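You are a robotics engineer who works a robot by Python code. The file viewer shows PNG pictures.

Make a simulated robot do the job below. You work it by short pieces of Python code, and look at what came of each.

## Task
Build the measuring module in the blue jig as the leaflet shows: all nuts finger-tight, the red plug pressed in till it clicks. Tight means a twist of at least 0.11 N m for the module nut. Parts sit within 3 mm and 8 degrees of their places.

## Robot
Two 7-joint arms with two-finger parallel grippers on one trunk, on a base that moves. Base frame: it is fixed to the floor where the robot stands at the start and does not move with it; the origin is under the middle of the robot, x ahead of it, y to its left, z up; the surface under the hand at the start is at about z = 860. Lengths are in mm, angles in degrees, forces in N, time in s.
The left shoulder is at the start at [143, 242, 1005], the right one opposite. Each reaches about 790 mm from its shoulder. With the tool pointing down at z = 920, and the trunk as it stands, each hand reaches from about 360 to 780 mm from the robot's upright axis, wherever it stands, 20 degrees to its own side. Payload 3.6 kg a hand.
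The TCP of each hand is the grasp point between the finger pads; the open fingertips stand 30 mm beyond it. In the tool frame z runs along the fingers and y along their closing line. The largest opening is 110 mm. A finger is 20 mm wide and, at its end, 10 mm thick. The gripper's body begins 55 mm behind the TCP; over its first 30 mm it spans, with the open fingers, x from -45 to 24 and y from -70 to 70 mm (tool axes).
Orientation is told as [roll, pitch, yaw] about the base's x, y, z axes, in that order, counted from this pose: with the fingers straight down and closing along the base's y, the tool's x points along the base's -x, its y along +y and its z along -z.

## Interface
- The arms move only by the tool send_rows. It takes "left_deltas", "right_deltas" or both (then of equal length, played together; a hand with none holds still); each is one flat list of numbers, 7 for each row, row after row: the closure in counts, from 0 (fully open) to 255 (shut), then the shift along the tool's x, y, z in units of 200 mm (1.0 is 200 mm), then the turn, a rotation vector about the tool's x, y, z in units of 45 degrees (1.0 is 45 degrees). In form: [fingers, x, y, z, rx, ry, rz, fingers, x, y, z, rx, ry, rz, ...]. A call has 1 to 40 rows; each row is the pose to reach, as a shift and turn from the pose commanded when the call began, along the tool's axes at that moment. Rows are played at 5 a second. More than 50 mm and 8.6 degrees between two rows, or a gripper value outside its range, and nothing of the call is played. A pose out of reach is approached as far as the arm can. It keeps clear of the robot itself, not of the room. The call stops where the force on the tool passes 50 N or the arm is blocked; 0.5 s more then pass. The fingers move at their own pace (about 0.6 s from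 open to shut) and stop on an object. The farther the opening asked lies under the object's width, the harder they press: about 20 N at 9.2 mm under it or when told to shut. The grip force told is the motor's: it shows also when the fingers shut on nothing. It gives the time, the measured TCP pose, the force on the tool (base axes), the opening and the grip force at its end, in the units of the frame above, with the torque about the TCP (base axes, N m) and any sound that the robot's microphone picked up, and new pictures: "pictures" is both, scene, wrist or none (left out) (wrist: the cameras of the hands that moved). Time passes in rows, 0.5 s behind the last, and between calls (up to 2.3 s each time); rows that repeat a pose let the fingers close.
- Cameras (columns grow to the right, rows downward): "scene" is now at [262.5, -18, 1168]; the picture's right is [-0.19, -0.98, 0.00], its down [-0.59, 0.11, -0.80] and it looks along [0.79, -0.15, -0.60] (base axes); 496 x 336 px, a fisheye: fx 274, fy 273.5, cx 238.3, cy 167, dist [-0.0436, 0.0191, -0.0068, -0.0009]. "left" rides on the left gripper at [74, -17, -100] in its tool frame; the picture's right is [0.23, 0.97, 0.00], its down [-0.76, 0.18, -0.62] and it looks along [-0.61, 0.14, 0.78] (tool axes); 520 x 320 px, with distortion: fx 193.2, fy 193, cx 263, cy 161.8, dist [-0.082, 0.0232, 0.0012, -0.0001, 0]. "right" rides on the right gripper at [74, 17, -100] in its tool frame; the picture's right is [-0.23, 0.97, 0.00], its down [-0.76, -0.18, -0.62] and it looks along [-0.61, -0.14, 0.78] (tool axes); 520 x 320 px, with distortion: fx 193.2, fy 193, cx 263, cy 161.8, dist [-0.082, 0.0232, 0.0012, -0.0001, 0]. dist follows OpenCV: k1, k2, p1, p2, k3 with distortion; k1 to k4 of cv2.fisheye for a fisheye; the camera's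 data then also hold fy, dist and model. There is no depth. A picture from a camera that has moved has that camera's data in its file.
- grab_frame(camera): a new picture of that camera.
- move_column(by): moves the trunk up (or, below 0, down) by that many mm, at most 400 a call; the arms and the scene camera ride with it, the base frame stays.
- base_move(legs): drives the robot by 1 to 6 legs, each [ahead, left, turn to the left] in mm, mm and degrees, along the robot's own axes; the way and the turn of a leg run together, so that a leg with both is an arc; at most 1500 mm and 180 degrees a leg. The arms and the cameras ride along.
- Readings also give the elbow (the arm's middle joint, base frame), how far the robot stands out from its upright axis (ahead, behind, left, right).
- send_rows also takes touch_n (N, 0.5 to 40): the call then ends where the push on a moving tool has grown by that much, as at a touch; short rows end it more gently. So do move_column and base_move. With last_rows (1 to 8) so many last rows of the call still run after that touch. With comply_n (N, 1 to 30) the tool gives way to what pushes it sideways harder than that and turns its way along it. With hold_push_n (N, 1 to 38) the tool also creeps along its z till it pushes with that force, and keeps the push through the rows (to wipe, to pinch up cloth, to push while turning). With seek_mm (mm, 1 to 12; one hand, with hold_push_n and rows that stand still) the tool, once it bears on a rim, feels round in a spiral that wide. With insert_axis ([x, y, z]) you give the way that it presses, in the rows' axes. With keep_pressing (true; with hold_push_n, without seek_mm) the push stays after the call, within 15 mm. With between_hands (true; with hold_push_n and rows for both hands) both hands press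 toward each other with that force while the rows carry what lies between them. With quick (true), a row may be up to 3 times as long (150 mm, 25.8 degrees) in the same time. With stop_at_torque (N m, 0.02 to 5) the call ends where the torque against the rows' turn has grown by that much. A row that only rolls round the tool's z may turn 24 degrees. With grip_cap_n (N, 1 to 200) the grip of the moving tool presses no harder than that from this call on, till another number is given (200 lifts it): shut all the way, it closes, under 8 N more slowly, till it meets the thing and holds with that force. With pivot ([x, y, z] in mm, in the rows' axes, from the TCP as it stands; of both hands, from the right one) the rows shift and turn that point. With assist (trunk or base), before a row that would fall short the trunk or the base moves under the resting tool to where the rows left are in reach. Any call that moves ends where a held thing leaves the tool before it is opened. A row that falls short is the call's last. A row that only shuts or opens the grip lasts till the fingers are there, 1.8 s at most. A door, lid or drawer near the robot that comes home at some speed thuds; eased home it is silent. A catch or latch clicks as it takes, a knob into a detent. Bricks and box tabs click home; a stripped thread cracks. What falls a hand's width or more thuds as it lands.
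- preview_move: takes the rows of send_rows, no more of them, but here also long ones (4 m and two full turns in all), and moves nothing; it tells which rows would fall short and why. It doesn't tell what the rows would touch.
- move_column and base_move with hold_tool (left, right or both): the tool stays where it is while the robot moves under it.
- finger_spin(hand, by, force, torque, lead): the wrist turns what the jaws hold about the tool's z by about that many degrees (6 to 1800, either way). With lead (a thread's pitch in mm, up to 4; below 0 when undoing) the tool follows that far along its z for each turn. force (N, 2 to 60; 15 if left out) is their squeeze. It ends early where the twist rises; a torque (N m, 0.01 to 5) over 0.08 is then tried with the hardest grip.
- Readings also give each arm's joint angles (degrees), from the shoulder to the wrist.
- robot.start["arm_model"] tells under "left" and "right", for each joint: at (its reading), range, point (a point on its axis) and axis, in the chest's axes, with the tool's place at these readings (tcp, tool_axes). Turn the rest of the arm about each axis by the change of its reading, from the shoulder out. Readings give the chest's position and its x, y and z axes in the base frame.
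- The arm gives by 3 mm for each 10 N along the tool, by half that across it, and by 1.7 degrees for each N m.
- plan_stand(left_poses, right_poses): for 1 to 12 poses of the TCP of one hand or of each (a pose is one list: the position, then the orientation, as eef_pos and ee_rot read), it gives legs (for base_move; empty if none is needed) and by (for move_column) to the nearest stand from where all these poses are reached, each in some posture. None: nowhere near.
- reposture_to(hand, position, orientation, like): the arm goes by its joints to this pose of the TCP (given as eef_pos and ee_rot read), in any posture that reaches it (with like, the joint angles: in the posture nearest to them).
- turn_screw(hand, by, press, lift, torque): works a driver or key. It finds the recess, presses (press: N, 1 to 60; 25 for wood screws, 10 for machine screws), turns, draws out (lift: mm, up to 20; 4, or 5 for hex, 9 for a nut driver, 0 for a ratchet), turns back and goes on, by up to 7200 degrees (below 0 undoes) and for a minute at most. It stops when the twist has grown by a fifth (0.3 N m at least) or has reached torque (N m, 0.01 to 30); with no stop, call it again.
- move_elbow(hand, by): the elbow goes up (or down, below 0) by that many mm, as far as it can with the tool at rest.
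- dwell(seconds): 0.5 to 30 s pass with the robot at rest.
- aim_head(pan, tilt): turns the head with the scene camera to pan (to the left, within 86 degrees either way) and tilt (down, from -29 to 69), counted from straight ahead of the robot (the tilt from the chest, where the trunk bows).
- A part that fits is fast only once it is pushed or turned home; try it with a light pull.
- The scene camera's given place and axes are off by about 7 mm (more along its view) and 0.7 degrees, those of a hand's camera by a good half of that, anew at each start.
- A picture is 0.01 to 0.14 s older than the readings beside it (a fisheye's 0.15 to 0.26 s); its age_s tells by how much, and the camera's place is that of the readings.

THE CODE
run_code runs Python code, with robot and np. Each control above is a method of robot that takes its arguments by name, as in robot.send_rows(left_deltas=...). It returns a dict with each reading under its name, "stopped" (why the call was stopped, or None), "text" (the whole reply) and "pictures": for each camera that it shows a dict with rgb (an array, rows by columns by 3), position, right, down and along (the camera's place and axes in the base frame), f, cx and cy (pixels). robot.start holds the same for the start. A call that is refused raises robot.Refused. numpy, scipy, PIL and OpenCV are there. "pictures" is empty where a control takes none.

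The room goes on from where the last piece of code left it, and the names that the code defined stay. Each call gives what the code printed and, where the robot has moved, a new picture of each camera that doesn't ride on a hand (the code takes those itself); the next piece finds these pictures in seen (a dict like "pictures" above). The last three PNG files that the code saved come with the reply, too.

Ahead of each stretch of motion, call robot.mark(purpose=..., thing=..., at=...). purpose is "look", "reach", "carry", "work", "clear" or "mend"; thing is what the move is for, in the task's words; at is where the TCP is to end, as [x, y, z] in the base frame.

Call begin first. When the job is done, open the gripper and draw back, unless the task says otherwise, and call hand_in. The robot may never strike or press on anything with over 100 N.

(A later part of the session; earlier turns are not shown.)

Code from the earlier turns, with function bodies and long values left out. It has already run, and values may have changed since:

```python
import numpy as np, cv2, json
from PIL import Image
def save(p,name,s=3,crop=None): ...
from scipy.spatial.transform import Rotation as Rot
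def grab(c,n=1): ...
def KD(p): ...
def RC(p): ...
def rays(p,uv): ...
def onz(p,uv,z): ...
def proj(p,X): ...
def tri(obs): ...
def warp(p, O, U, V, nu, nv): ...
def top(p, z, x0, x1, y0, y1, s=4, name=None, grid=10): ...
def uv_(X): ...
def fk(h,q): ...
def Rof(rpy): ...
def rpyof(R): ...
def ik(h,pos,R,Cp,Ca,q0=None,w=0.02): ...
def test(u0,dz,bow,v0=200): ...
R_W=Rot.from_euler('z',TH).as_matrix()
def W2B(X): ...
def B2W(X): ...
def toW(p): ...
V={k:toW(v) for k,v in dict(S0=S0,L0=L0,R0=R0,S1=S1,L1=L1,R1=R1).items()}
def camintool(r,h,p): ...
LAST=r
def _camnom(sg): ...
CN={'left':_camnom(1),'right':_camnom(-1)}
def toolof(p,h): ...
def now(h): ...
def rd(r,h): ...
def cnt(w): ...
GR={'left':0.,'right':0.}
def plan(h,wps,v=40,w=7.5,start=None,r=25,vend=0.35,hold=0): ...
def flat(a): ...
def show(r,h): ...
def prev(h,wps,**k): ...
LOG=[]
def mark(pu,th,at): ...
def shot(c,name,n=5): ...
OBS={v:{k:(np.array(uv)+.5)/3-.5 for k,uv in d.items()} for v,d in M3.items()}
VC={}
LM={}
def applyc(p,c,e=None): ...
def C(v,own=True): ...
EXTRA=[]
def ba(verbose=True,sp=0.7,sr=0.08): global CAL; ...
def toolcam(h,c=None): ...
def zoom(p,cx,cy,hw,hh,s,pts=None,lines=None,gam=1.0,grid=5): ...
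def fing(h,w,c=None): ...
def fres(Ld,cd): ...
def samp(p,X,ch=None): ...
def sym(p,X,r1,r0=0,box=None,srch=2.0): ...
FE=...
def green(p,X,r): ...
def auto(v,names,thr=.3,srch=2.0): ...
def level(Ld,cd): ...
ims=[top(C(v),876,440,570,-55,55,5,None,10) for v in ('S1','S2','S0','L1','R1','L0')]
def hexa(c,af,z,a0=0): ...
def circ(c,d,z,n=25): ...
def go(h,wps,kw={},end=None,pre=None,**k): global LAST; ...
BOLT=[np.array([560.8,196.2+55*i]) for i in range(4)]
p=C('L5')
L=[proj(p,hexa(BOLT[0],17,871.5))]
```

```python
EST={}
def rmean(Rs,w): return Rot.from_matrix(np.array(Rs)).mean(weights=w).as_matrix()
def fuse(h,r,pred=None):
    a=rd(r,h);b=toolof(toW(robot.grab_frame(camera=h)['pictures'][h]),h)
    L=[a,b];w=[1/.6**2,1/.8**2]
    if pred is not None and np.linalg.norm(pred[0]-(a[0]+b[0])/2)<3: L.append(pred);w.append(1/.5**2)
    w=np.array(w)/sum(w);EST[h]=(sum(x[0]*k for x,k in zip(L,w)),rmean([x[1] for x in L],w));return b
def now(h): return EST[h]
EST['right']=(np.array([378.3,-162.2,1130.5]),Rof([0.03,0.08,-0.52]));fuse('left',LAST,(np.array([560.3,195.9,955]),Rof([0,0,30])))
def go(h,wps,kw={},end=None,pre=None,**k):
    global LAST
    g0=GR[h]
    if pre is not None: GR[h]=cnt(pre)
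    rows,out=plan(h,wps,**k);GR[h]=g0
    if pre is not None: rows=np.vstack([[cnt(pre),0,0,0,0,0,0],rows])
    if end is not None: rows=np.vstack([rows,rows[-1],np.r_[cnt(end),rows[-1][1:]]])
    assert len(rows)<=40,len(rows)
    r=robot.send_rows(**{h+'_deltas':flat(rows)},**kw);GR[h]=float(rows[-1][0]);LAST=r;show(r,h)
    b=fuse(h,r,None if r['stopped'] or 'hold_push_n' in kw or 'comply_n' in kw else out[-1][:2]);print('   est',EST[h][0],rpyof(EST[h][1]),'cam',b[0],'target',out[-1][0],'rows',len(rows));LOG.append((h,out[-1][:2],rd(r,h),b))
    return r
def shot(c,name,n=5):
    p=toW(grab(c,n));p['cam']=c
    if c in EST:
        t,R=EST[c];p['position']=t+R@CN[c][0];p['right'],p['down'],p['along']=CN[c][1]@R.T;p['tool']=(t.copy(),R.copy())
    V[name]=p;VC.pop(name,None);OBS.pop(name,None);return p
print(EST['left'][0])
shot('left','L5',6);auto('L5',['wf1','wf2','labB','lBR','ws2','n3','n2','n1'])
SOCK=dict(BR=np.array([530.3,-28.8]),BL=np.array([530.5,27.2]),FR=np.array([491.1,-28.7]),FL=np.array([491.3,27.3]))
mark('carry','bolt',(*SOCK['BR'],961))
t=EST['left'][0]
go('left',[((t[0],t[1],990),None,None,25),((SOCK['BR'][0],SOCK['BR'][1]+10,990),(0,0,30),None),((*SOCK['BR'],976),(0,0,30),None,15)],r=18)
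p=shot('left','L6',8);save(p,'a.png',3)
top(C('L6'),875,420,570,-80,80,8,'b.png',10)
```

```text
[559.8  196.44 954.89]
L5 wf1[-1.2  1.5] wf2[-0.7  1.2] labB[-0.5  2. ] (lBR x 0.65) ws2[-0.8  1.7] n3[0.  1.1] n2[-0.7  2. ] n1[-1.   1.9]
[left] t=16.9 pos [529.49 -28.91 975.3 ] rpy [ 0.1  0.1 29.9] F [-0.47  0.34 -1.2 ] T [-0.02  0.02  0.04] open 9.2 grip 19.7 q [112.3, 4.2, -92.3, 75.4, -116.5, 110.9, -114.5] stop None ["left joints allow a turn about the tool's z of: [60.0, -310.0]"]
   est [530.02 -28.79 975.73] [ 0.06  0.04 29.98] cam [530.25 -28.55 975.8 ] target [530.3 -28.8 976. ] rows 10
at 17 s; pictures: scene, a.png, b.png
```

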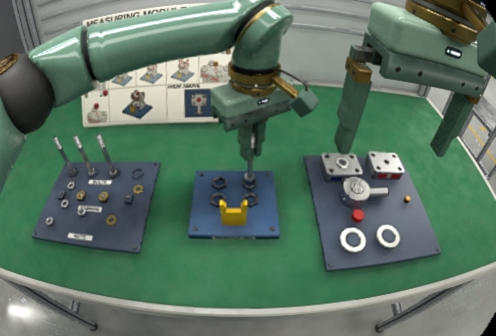

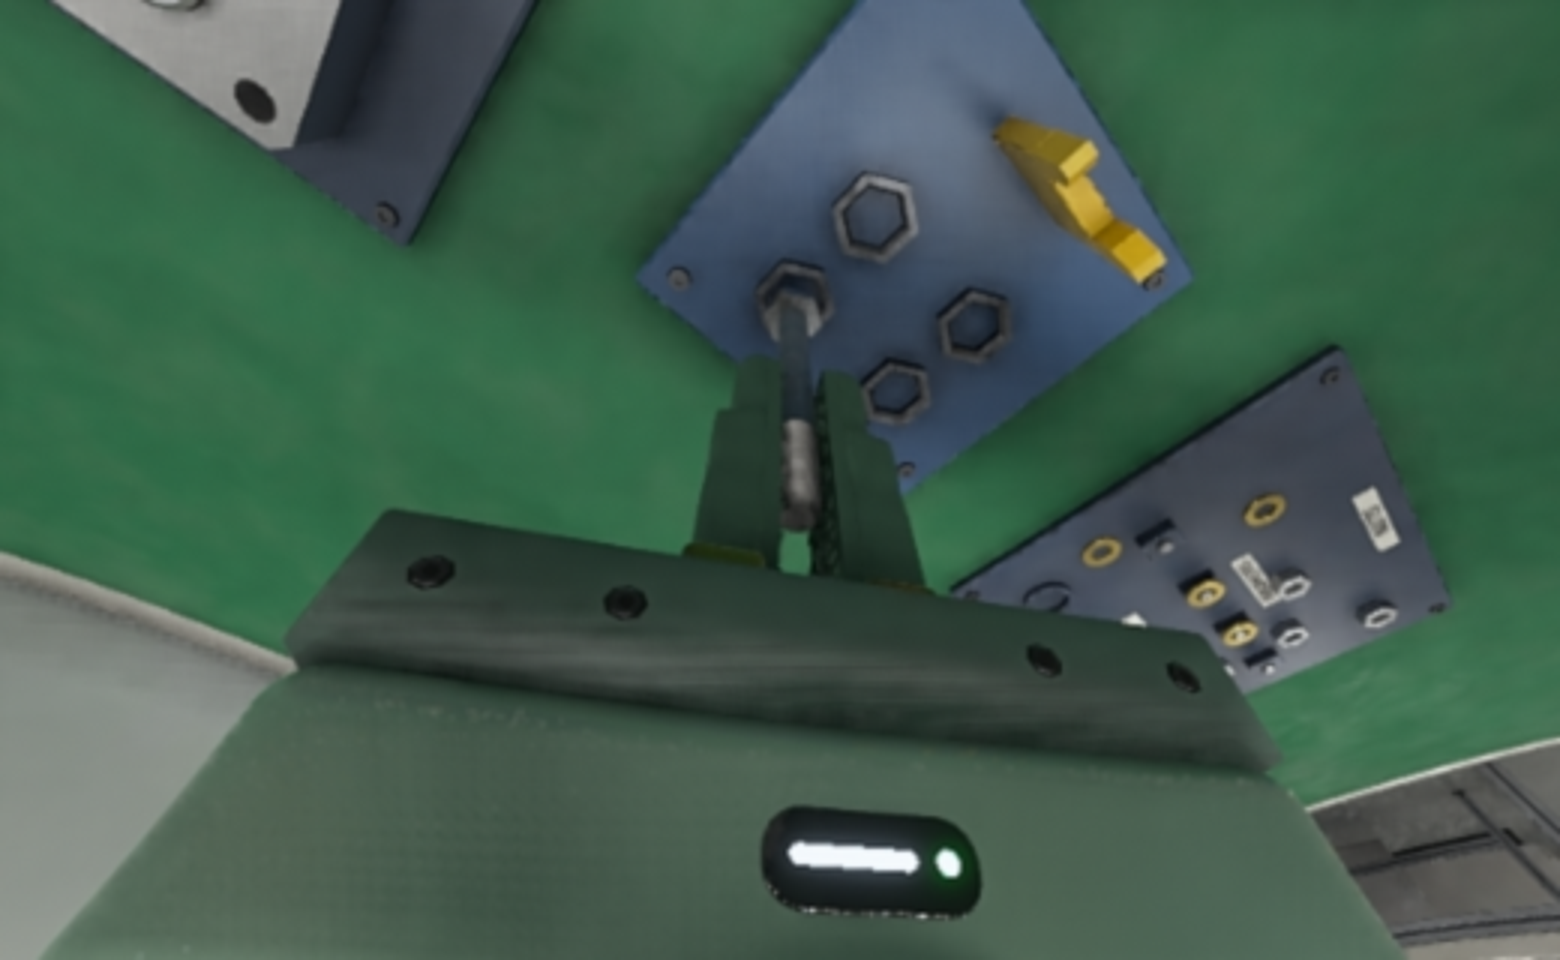

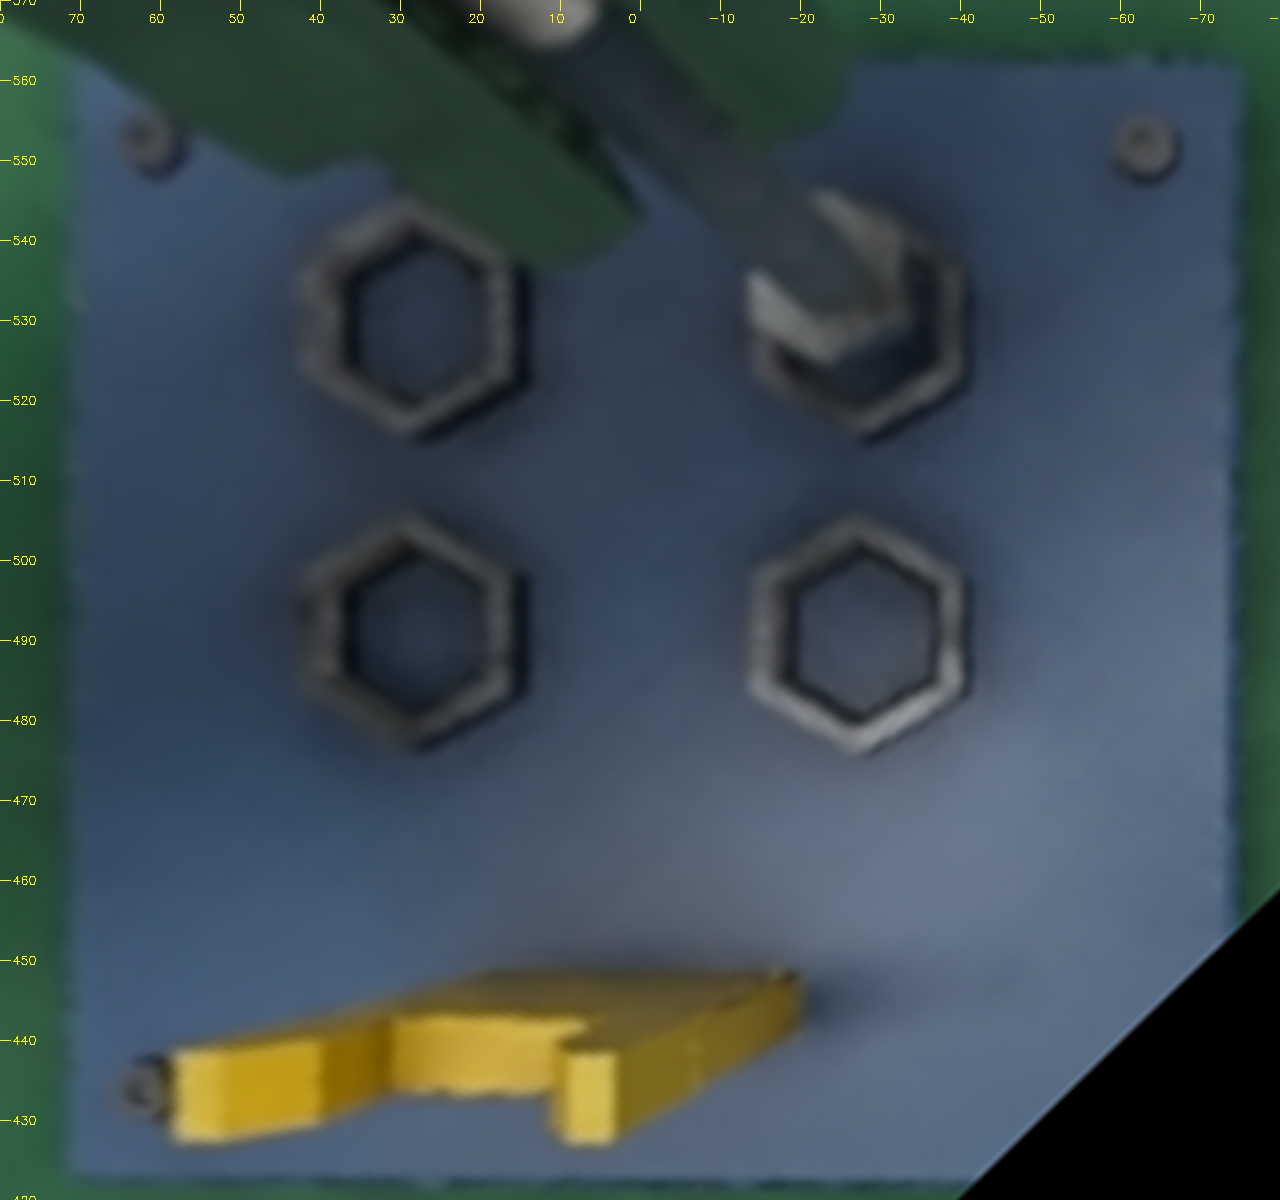

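```python
p=C('L6');print(p['position'])
a=top(p,875.5,505,555,-55,-5,14,None,5);b=top(p,892.3,505,555,-55,-5,14,None,5)
z5=zoom(V['L5'],264,106,25,25,14,gam=.7);z6=zoom(V['L6'],264,106,25,25,14,gam=.7)
g=lambda im:(255*(im/255.)**.7).astype(np.uint8)
Image.fromarray(np.vstack([np.hstack([g(a),g(b)]),np.hstack([z5,z6])])).save('a.png')
```

```text
[ 475.24  -81.89 1078.86]
at 17 s; pictures: a.png
```

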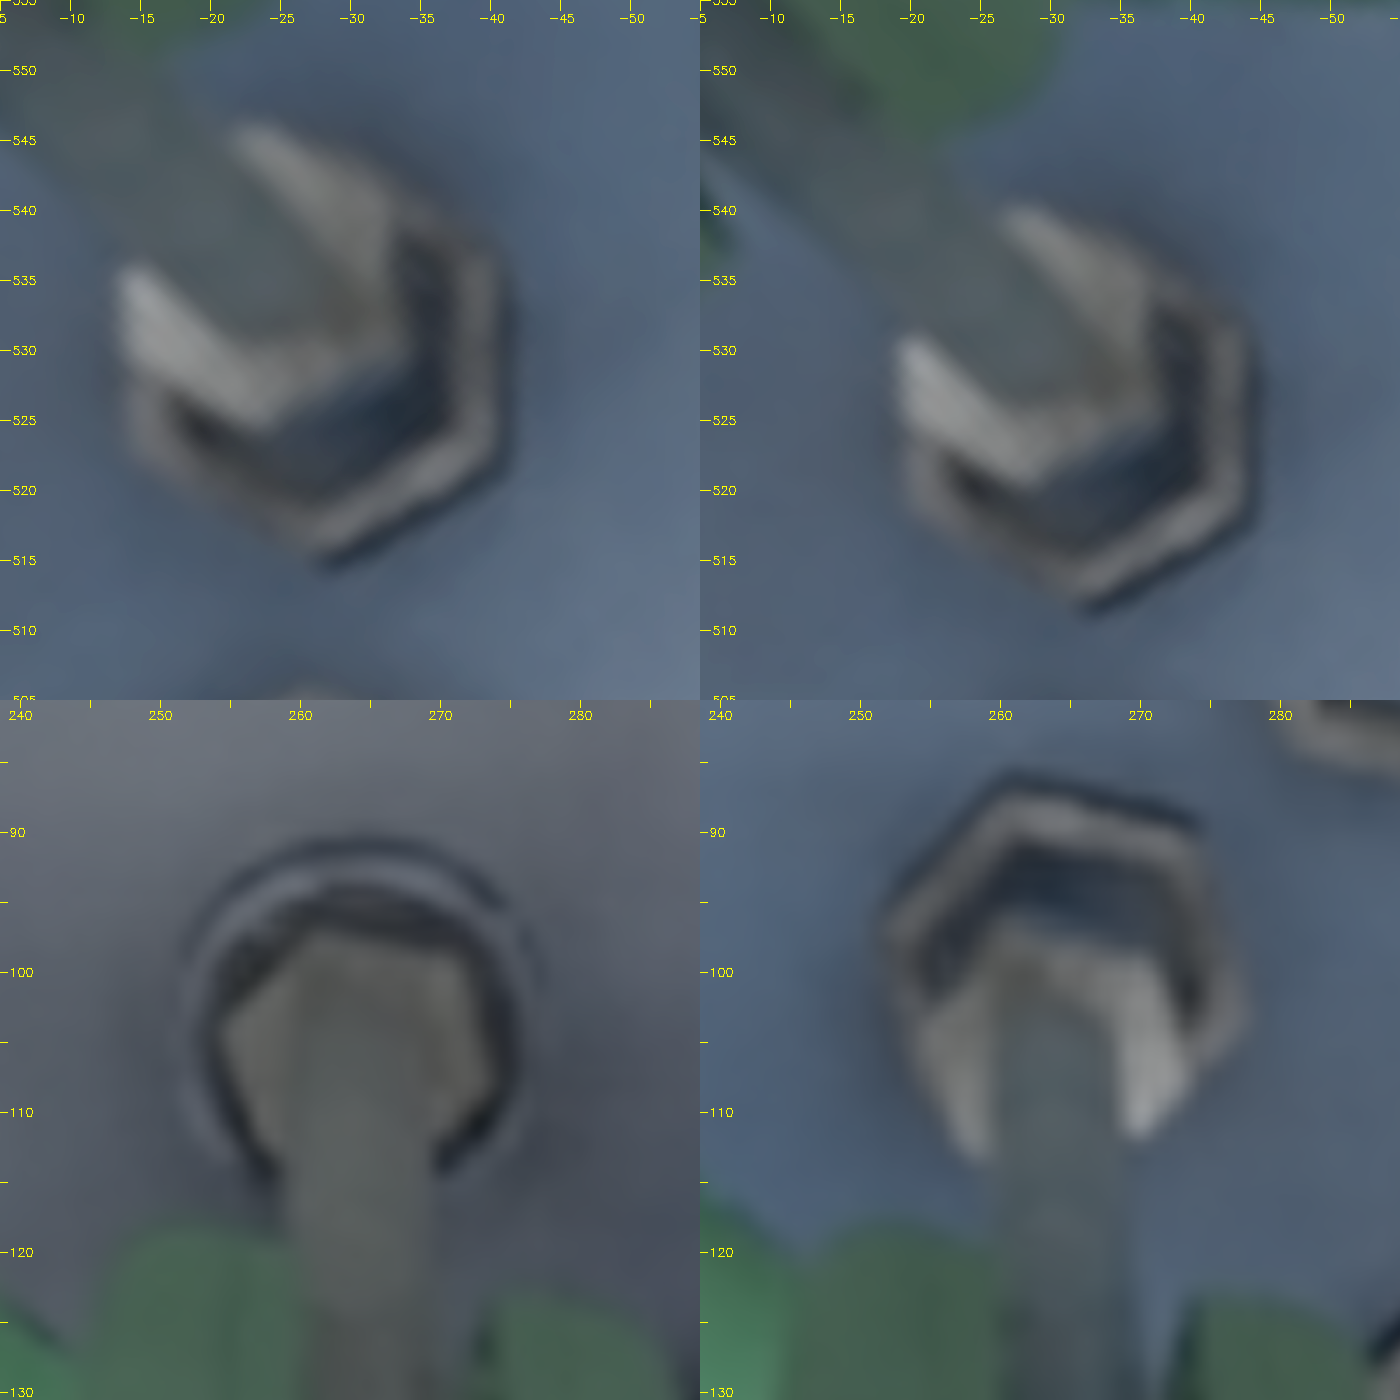

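```python
t=EST['left'][0]
mark('carry','bolt',(t[0],t[1],960))
r=go('left',[((t[0]-.2,t[1]+.5,958),None,None,4)],kw=dict(touch_n=3))
p=shot('left','L7',6)
Image.fromarray(zoom(p,280,105,60,45,12,gam=.7)).save('a.png')
```

```text
[left] t=18.7 pos [529.67 -28.83 961.  ] rpy [ 0.1  0.2 29.8] F [-0.25  0.33 -0.7 ] T [ 0.03  0.04 -0.02] open 9.2 grip 20.0 q [110.7, 4.4, -92.9, 75.8, -117.0, 109.3, -113.5] stop stopped in row 6 (left hand): the force on the tool changed by as much as was asked; the commanded pose now lies on the row's line, as far along as the tool got ["left joints allow a turn about the tool's z of: [60.0, -300.0]", "stopped in row 6 (left hand): the force on the tool changed by as much as was asked; the commanded pose now lies on the row's line, as far along as the tool got"]
   est [529.7  -28.81 960.64] [ 0.15  0.23 29.9 ] cam [529.74 -28.76 960.01] target [529.82 -28.29 958.  ] rows 6
at 19 s; pictures: scene, a.png
```

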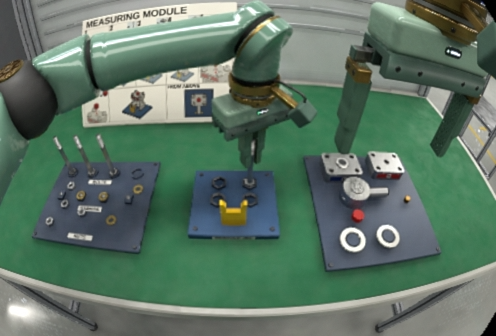

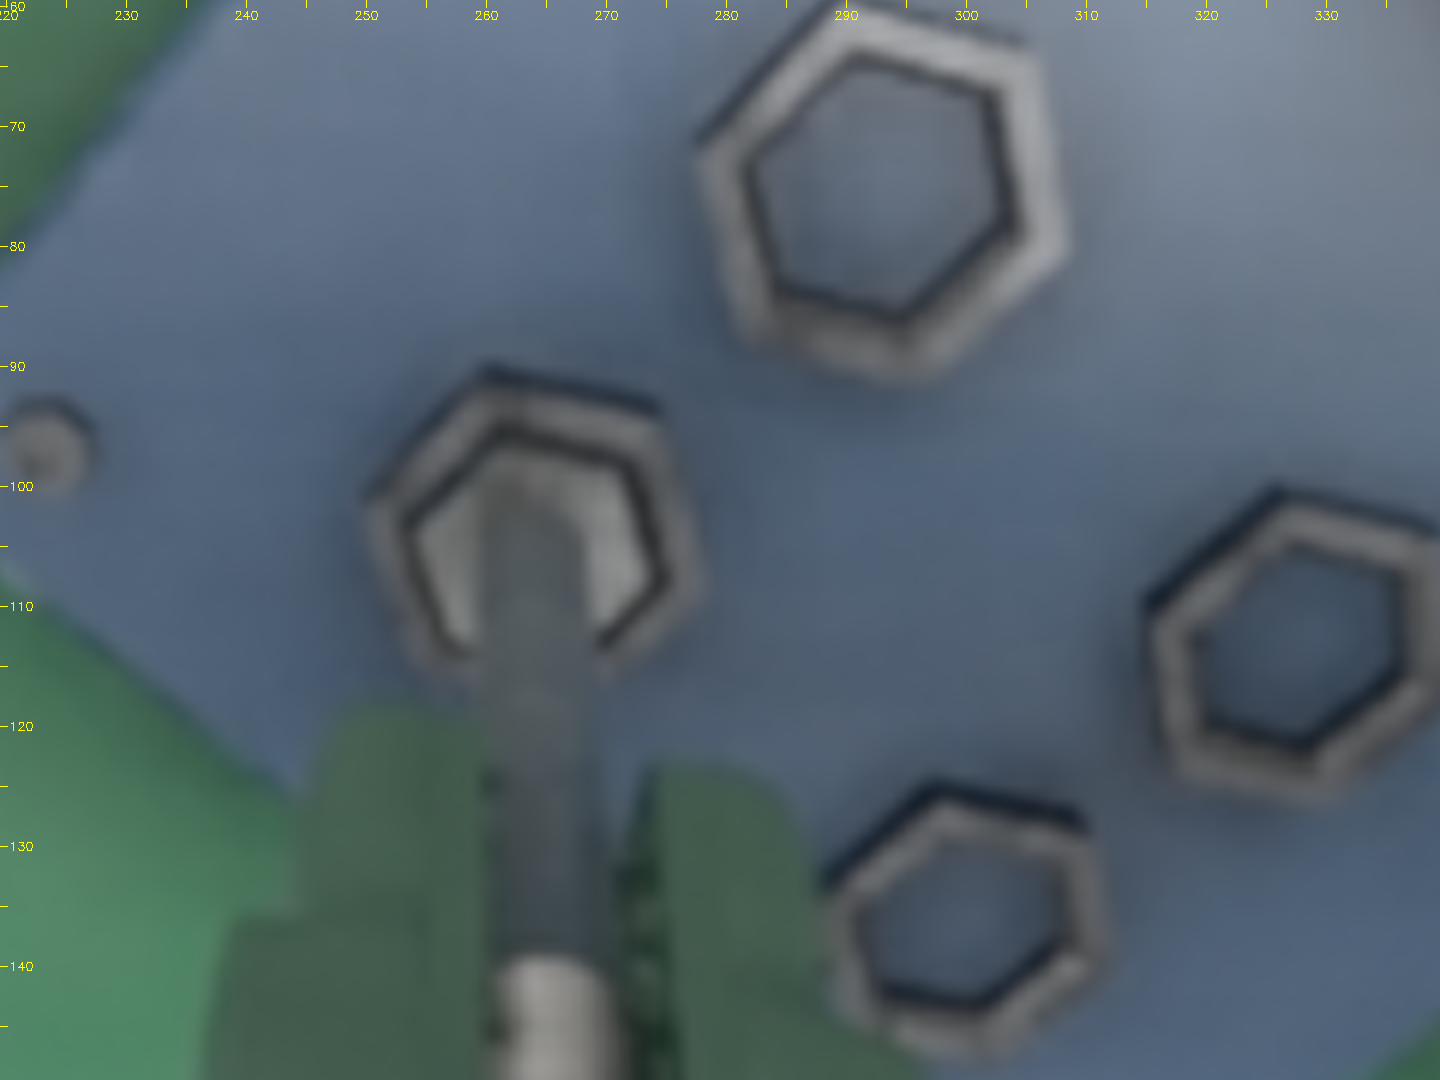

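```python
def show(r,h):
    p,R=rd(r,h);ex=[l[:230] for l in r['text'].split('\n') if not l.startswith(('left_','right_','t:','trunk','robot x','stands','chest','head','left joints','right joints'))]
    print(f"[{h}] t={r['t']} pos",p,'rpy',rpyof(R),'F',np.array(r[h+'_wrist_force'])@R_W,'T',np.array(r[h+'_torque'])@R_W,'open',r[h+'_opening'],'grip',r[h+'_grasp_force'],'q',r[h+'_joint angles'],ex)
def release(h,thing,w,z,v=25):
    t=EST[h][0];mark('clear',thing,(t[0],t[1],z));return go(h,[((t[0],t[1],z),None,None,v)],pre=w,vend=.6)
def pickbolt(i):
    b=BOLT[i]+[-.4,.5];mark('reach','bolt',(*b,955))
    return go('left',[((*b,1026),(0,0,30),26),((*b,955),(0,0,30),26,22)],end=0,r=20)
def hoverbolt(s):
    t=EST['left'][0];S=SOCK[s];mark('carry','bolt',(*S,961))
    d=(t[:2]-S)/np.linalg.norm(t[:2]-S)
    return go('left',[((t[0],t[1],990),None,None,25),((*(S+d*8),990),(0,0,30),None),((*S,976),(0,0,30),None,15)],r=18)
def boltview(s,nm):
    shot('left',nm,8);p=C(nm);S=SOCK[s];zh=EST['left'][0][2]-83.4
    x0,y0=int(S[0]//5*5)-25,int(S[1]//5*5)-25
    a=top(p,875.5,x0,x0+55,y0,y0+55,12,None,5);b=top(p,zh,x0,x0+55,y0,y0+55,12,None,5)
    g=lambda im:(255*(im/255.)**.7).astype(np.uint8)
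    Image.fromarray(np.hstack([g(a),g(b)])).save('a.png')
release('left','bolt',26,1020)
r=pickbolt(1)
assert 8<r['left_opening']<11
hoverbolt('FR');boltview('FR','L8')
```

```text
[left] t=20.5 pos [ 529.2   -29.25 1021.2 ] rpy [ 0.1  0.2 29.8] F [-0.97  0.24  0.  ] T [-0.02 -0.01  0.04] open 25.9 grip 0.1 q [117.8, 3.5, -92.0, 73.0, -113.2, 114.5, -117.8] []
   est [ 529.21  -29.23 1020.64] [ 0.16  0.21 29.86] cam [ 527.98  -30.3  1021.27] target [ 529.7   -28.81 1020.  ] rows 5
[left] t=23.7 pos [559.73 253.02 952.3 ] rpy [-0.1  0.  29.9] F [ 0.79 -0.32 -0.2 ] T [-0.    0.03 -0.01] open 9.3 grip 19.6 q [114.5, 45.2, -100.2, 92.1, -115.6, 106.3, -137.3] []
   est [560.12 252.16 953.7 ] [-0.05  0.01 29.97] cam [560.08 251.82 952.89] target [560.4 251.7 955. ] rows 14
[left] t=26.3 pos [493.1  -28.93 975.6 ] rpy [ 0.1 -0.2 29.9] F [-0.33 -0.25 -1.4 ] T [-0.02  0.01  0.  ] open 9.3 grip 20.1 q [112.2, 6.8, -91.6, 85.9, -116.2, 109.9, -106.1] []
   est [492.07 -28.83 975.95] [ 0.04 -0.07 29.97] cam [492.73 -29.   976.47] target [491.1 -28.7 976. ] rows 11
at 26 s; pictures: scene, a.png
```

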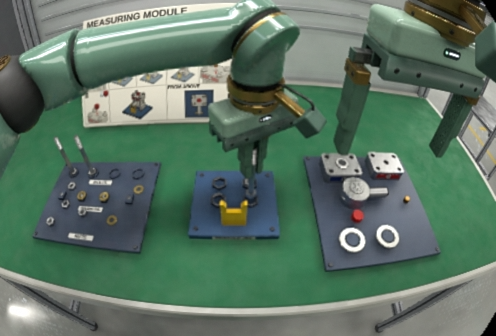

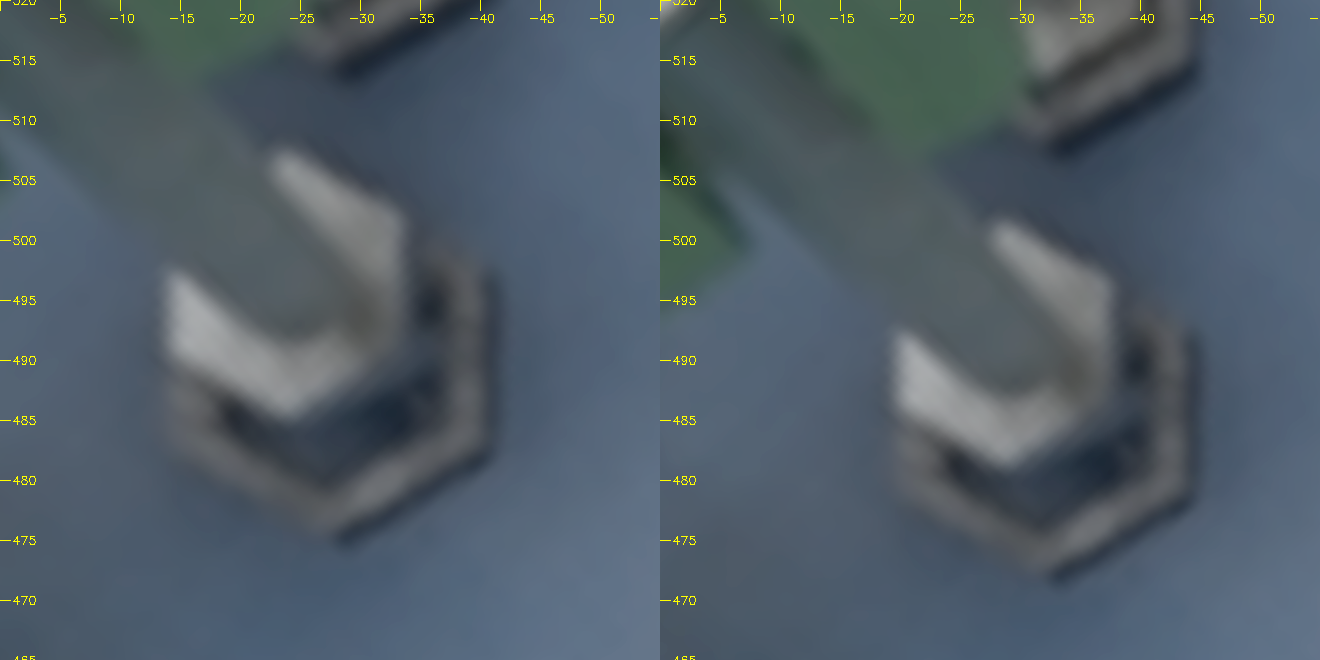

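```python
def lowerbolt(dx,dy,nm):
    t=EST['left'][0];mark('carry','bolt',(t[0]+dx,t[1]+dy,960))
    r=go('left',[((t[0]+dx,t[1]+dy,970),None,None,4),((t[0]+dx,t[1]+dy,956),None,None,4)],kw=dict(touch_n=3),r=2)
    p=shot('left',nm,6);Image.fromarray(zoom(p,265,105,40,30,10,gam=.7)).save('a.png');return r
r=lowerbolt(-1.0,1.2,'L9')
```

```text
[left] t=28.3 pos [490.41 -28.22 958.2 ] rpy [-0.  -0.3 29.9] F [ 1.41  1.03 -0.5 ] T [ 0.04 -0.06  0.01] open 9.3 grip 20.6 q [110.5, 7.2, -92.4, 87.1, -117.1, 108.2, -104.6] ["stopped in row 7 (left hand): the force on the tool changed by as much as was asked; the commanded pose now lies on the row's line, as far along as the tool got"]
   est [490.62 -27.67 958.44] [-0.   -0.24 29.93] cam [490.97 -26.69 958.88] target [491.07 -27.63 956.  ] rows 7
at 28 s; pictures: scene, a.png
```

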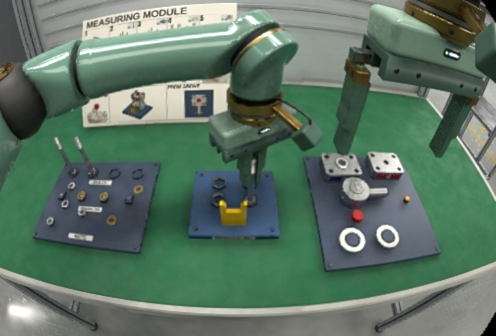

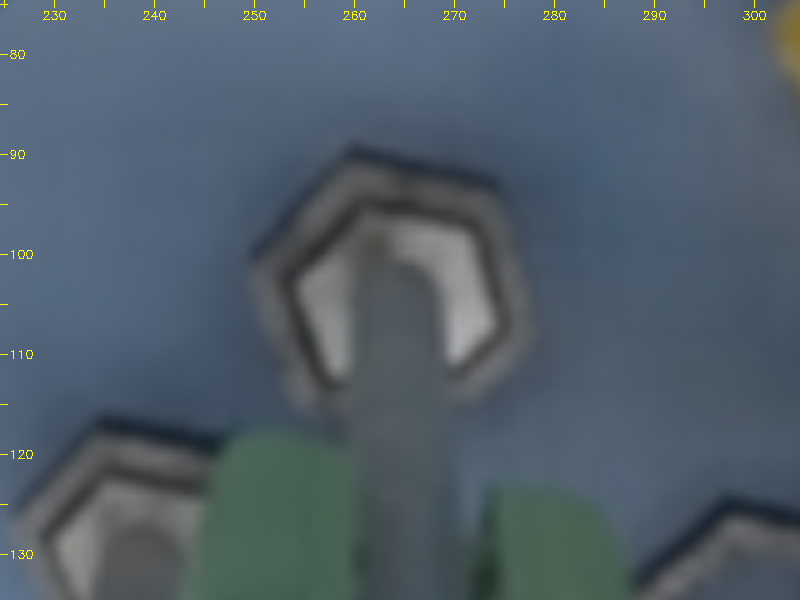

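```python
SOCK=dict(BR=np.array([529.7,-28.4]),BL=np.array([529.9,27.6]),FR=np.array([490.5,-28.2]),FL=np.array([490.6,27.8]))
release('left','bolt',26,1020)
r=pickbolt(2)
assert 8<r['left_opening']<11
shot('left','L10',5)
hoverbolt('BL');boltview('BL','L11')
```

```text
[left] t=30.1 pos [ 489.35  -27.26 1020.8 ] rpy [-0.  -0.3 29.9] F [-0.21  0.24  0.3 ] T [-0.01 -0.    0.01] open 25.9 grip 0.1 q [117.8, 6.9, -90.6, 84.6, -112.7, 113.3, -108.9] []
   est [ 490.21  -27.52 1020.3 ] [-0.   -0.23 29.94] cam [ 490.67  -27.61 1020.2 ] target [ 490.62  -27.67 1020.  ] rows 5
[left] t=33.7 pos [559.24 307.67 955.6 ] rpy [-0.  -0.3 29.9] F [0.33 0.25 0.5 ] T [-0.01 -0.01  0.04] open 8.9 grip 20.2 q [116.4, 50.9, -103.1, 90.5, -115.2, 106.0, -144.7] []
   est [560.07 307.12 955.69] [ 0.02 -0.11 29.96] cam [560.68 307.21 957.59] target [560.4 306.7 955. ] rows 15
[left] t=36.3 pos [531.03  28.89 975.5 ] rpy [-0.1  0.  30. ] F [ 0.16  0.39 -1.2 ] T [ 0.02 -0.   -0.01] open 8.9 grip 19.8 q [113.4, 14.5, -94.1, 84.5, -114.5, 108.7, -114.8] []
   est [530.62  28.26 976.09] [-0.05  0.03 29.99] cam [531.74  28.83 977.38] target [529.9  27.6 976. ] rows 11
at 36 s; pictures: scene, a.png
```

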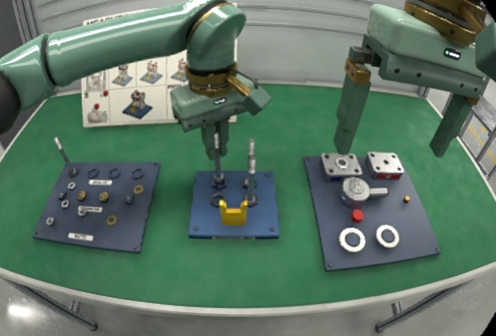

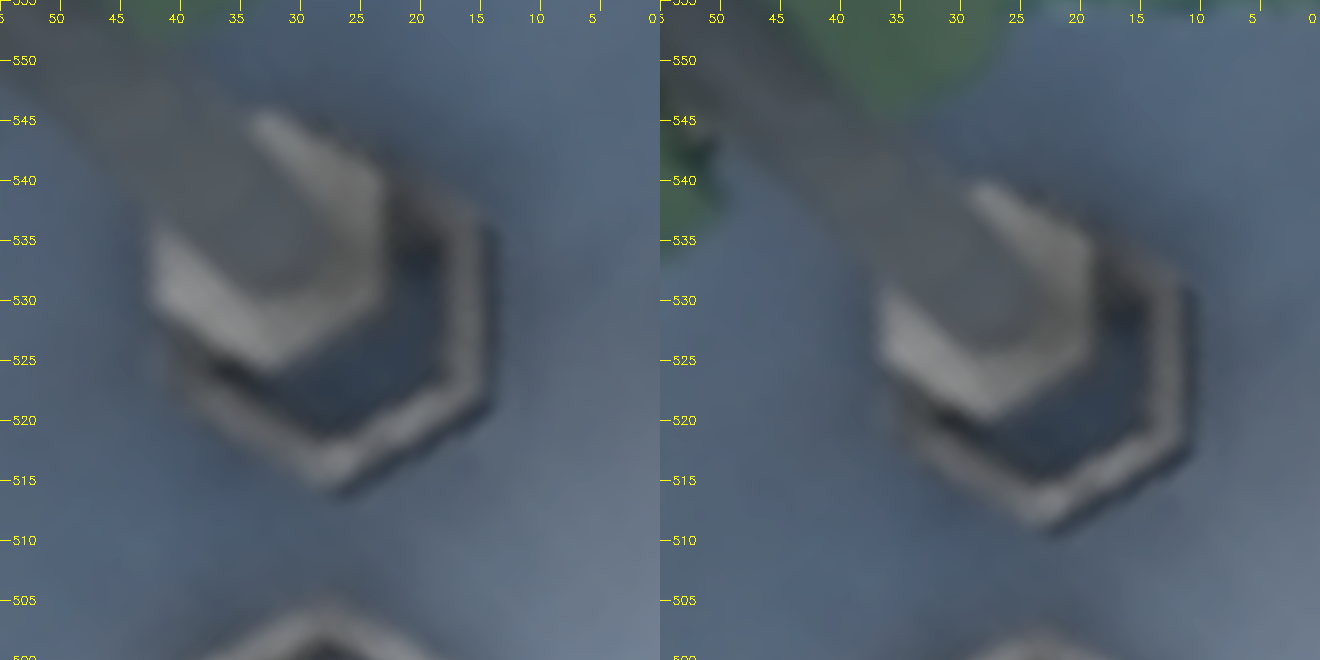

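```python
r=lowerbolt(-0.7,-0.4,'L12')
```

```text
[left] t=38.1 pos [529.75  27.04 962.5 ] rpy [-0.1  0.  29.9] F [-0.   -0.76 -0.6 ] T [-0.01 -0.01 -0.01] open 8.9 grip 20.1 q [111.9, 14.5, -94.6, 85.2, -115.1, 107.3, -113.5] ["stopped in row 6 (left hand): the force on the tool changed by as much as was asked; the commanded pose now lies on the row's line, as far along as the tool got"]
   est [530.    27.12 962.54] [-0.08  0.08 29.98] cam [530.45  27.25 962.6 ] target [529.92  27.86 956.  ] rows 7
at 38 s; pictures: scene, a.png
```

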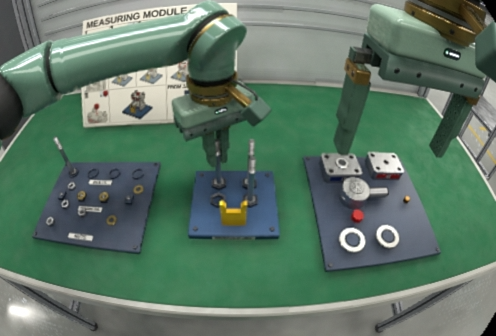

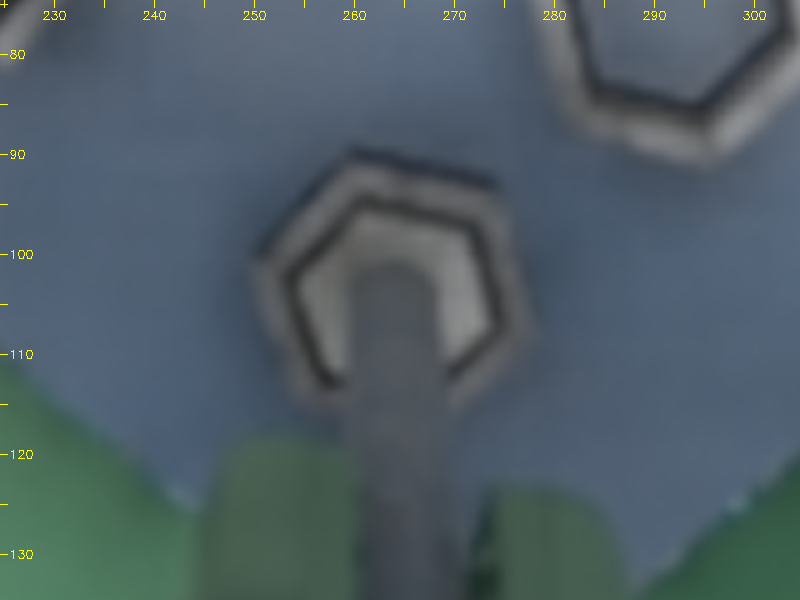

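```python
release('left','bolt',26,1020)
r=pickbolt(3)
assert 8<r['left_opening']<11
shot('left','L13',6)
hoverbolt('FL');boltview('FL','L14')
```

```text
[left] t=39.8 pos [ 530.86   26.21 1020.5 ] rpy [-0.   0.1 29.9] F [-0.03 -0.45  0.5 ] T [-0.01 -0.01  0.01] open 26.2 grip 0.0 q [118.7, 13.4, -93.7, 82.0, -111.4, 112.5, -118.0] []
   est [ 530.43   26.58 1020.41] [-0.05  0.13 29.95] cam [ 530.74   25.89 1021.29] target [ 530.     27.12 1020.  ] rows 5
[left] t=43.3 pos [559.99 361.44 956.2 ] rpy [ 0.2  0.1 30.5] F [ 0.39 -0.16  0.6 ] T [-0.03 -0.01  0.02] open 9.2 grip 19.8 q [119.6, 55.7, -107.5, 87.4, -113.8, 105.5, -152.4] []
   est [560.1  361.54 955.65] [ 0.09  0.07 30.27] cam [559.5  361.29 956.32] target [560.4 361.7 955. ] rows 15
[left] t=46.2 pos [488.89  28.6  975.  ] rpy [ 0.   0.2 29.9] F [ 0.13  0.71 -0.6 ] T [-0.01 -0.01  0.  ] open 9.2 grip 20.2 q [113.8, 17.2, -93.7, 95.3, -113.6, 107.4, -106.2] []
   est [490.04  28.25 975.66] [ 0.01  0.11 29.97] cam [490.67  28.8  975.98] target [490.6  27.8 976. ] rows 12
at 46 s; pictures: scene, a.png
```

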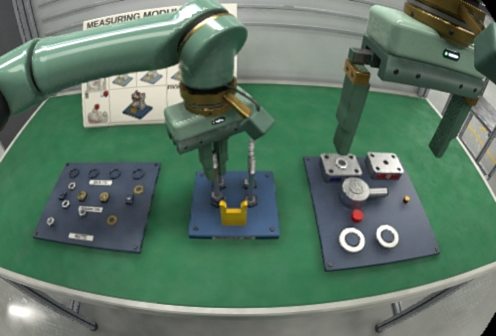

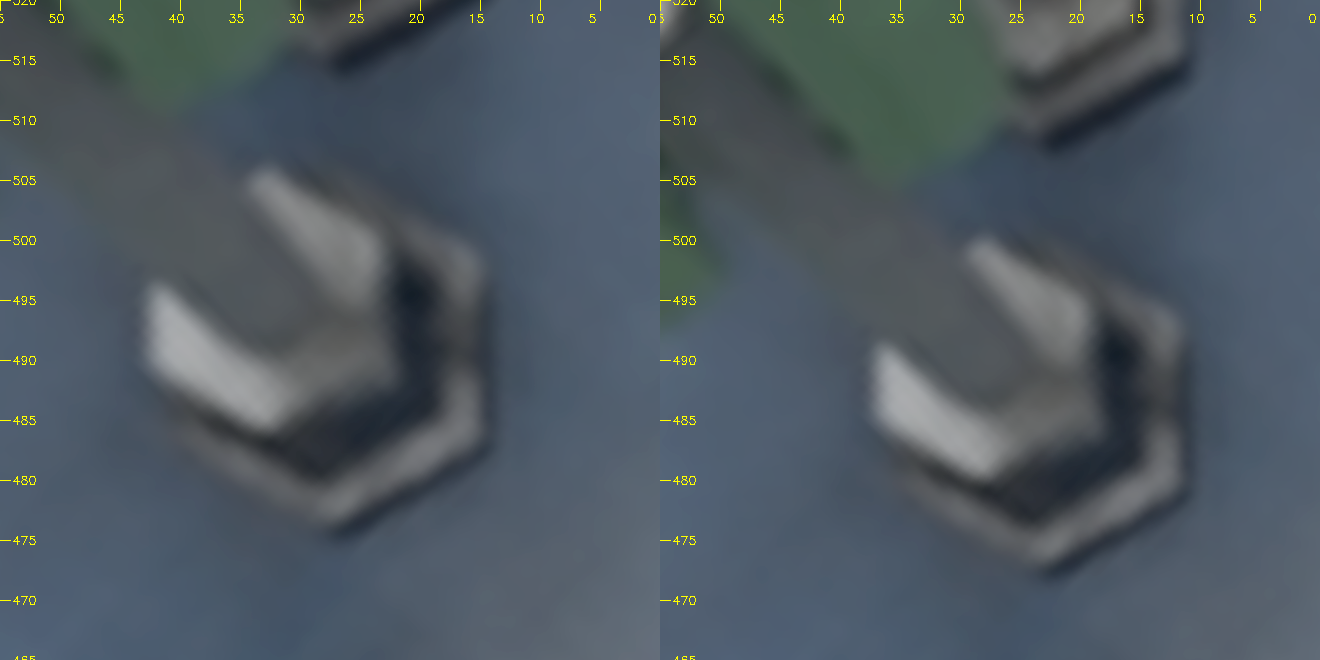

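```python
r=lowerbolt(0.9,-0.7,'L15')
shot('right','R3',8)
for v in ('L6','L10','L13','R3'): auto(v,[k for k in FE if k[0]!='s' and k[0]!='j'],srch=2.5)
ba()
a=top(C('R3'),888,380,620,-390,-150,3.5,None,20);b=top(C('S1'),888,380,620,-390,-150,3.5,None,20)
Image.fromarray(np.hstack([a,b])).save('b.png')
Image.fromarray(zoom(V['S1'],360,220,100,75,8,gam=.8)).save('c.png')
```

```text
[left] t=47.8 pos [489.5   27.66 961.9 ] rpy [ 0.   0.2 29.9] F [ 0.01  0.22 -1.4 ] T [-0.03  0.01 -0.03] open 9.2 grip 20.1 q [112.5, 17.1, -94.3, 95.5, -114.3, 106.2, -105.4] ["stopped in row 6 (left hand): the force on the tool changed by as much as was asked; the commanded pose now lies on the row's line, as far along as the tool got"]
   est [489.6   27.37 962.52] [-0.02  0.23 29.91] cam [489.76  26.85 963.62] target [490.94  27.55 956.  ] rows 7
L6 wf1[-0.8  2.4] wf2[-0.6  2.4] labN[-0.8  1.5] (ws2 x 0.72) (ws3 x 0.38) ABL[-0.4  1.6] lFL[-0.8  2.2] (lFR x 0.57) (lBR x 0.79) (rBL x 0.68) n1[-0.8  2.3] n2[-0.7  1.4] n4[-0.9  2.7]
L10 labB[-1.2  0.5] ws3[-0.5 -2.6] (lFL x 0.66) (lBR x 0.58) n2[-1.   0.8] n3[-0.6 -1.1] n4[-1.3  0.7]
L13 n2[0.5 0.3] n3[ 0.7 -2.1]
R3 wf1[ 1. -1.] wf2[ 1.5 -0.8] ring1[ 1.1 -1. ] ring2[ 1.4 -0.6] labB[ 1.2 -0.4] (ws2 x 0.49) ABL[ 0.9 -0.9] ABR[ 1.4 -1.1] AFL[ 1.1 -0.9] AFR[ 0.7 -1.1] BBL[ 1.4 -1.4] BBR[ 1.8 -0.9] BFL[ 1.4 -1.3] BFR[ 1.3 -1. ] BC[ 1.6 -1.1] (lFR x 0.69) (rFL x 0.41) (rFR x 0.49) (rBL x 0.38)
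scene [ 6.55  0.3   2.7  -0.15  0.09 -0.23] +- [0.77 0.85 0.6  0.11 0.09 0.08]
left [-1.5   1.74 -2.72  0.01  0.15  0.21] +- [0.28 0.33 0.46 0.11 0.08 0.08]
right [ 3.46  0.31 -4.46 -0.28  0.4  -0.3 ] +- [0.34 0.39 0.47 0.11 0.09 0.08]
S0 23 rms 0.28 worst wf1 0.77 [-0.26 -0.48 -0.04 -0.03  0.06  0.04]
S1 23 rms 0.25 worst rFL 0.66 [-0.42  0.31 -0.1  -0.   -0.01  0.  ]
S2 24 rms 0.31 worst lFL 0.88 [ 0.45  0.1   0.09  0.01 -0.05 -0.05]
L1 26 rms 0.17 worst jFR 0.47 [ 0.25 -0.27  0.22 -0.01 -0.02  0.02]
R1 22 rms 0.29 worst rFR 1.03 [-0.67  0.72  0.16  0.02  0.01  0.06]
L0 13 rms 0.27 worst rFL 0.81 [-0.02 -0.12  0.34  0.02  0.03  0.02]
R0 14 rms 0.29 worst rFR 0.63 [ 0.34  0.18  0.2  -0.   -0.06 -0.01]
S4 22 rms 0.22 worst jFR 0.50 [ 0.4  -0.03 -0.11 -0.01 -0.    0.01]
L4 10 rms 0.07 worst n2 0.15 [ 0.03  0.18 -0.29  0.   -0.01 -0.03]
L5 7 rms 0.07 worst labB 0.11 [ 0.25 -0.48 -0.69 -0.04 -0.01  0.01]
L6 8 rms 0.10 worst labN 0.17 [ 0.2  -0.74  0.04 -0.03 -0.   -0.04]
L10 5 rms 0.04 worst labB 0.07 [ 0.57 -0.12 -0.1  -0.01 -0.02 -0.  ]
L13 2 rms 0.09 worst n2 0.11 [-0.65  0.18  0.3   0.01  0.03  0.  ]
R3 14 rms 0.13 worst ring2 0.21 [-0.45  0.59 -0.03  0.03  0.05  0.02]
ABL[ 586.3 -187.9  888.6]; ABR[ 586.2 -243.7  888.6]; AFL[ 547.  -187.8  888.6]; AFR[ 546.9 -243.8  888.7]; BBL[ 592.9 -299.6  888.5]; BBR[ 590.2 -355.5  888.6]; BC[ 572.2 -326.7  888.5]; BFL[ 554.  -297.9  888.5]; BFR[ 551.  -353.8  888.5]; jBL[553.8  62.2 870.8]; jBR[552.8 -63.9 870.5]; jFL[433.8  63.1 870.4]; jFR[433.3 -63.1 870.2]; lBR[588.6 163.5 864.2]; lFL[396.4 396.9 864.9]; lFR[395.5 164.8 864.1]; labB[535.9 279.4 865.8]; labN[404.  279.7 865.7]; n1[455.3 290.4 872.8]; n2[471.  340.8 873.3]; n3[518.8 344.8 873.7]; n4[426.1 363.2 872.6]; rBL[ 605.8 -155.5  864.3]; rFL[ 364.  -154.4  863.8]; rFR[ 361.7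 -386.6  863.6]; ring1[ 401.4 -198.5  875.7]; ring2[ 400.6 -270.7  875.8]; wf1[445.2 222.5 866.9]; wf2[519.3 185.  866.9]; ws2[492.8 251.3 875.2]; ws3[493.1 306.1 876.1]
at 48 s; pictures: scene, a.png, b.png, c.png
```

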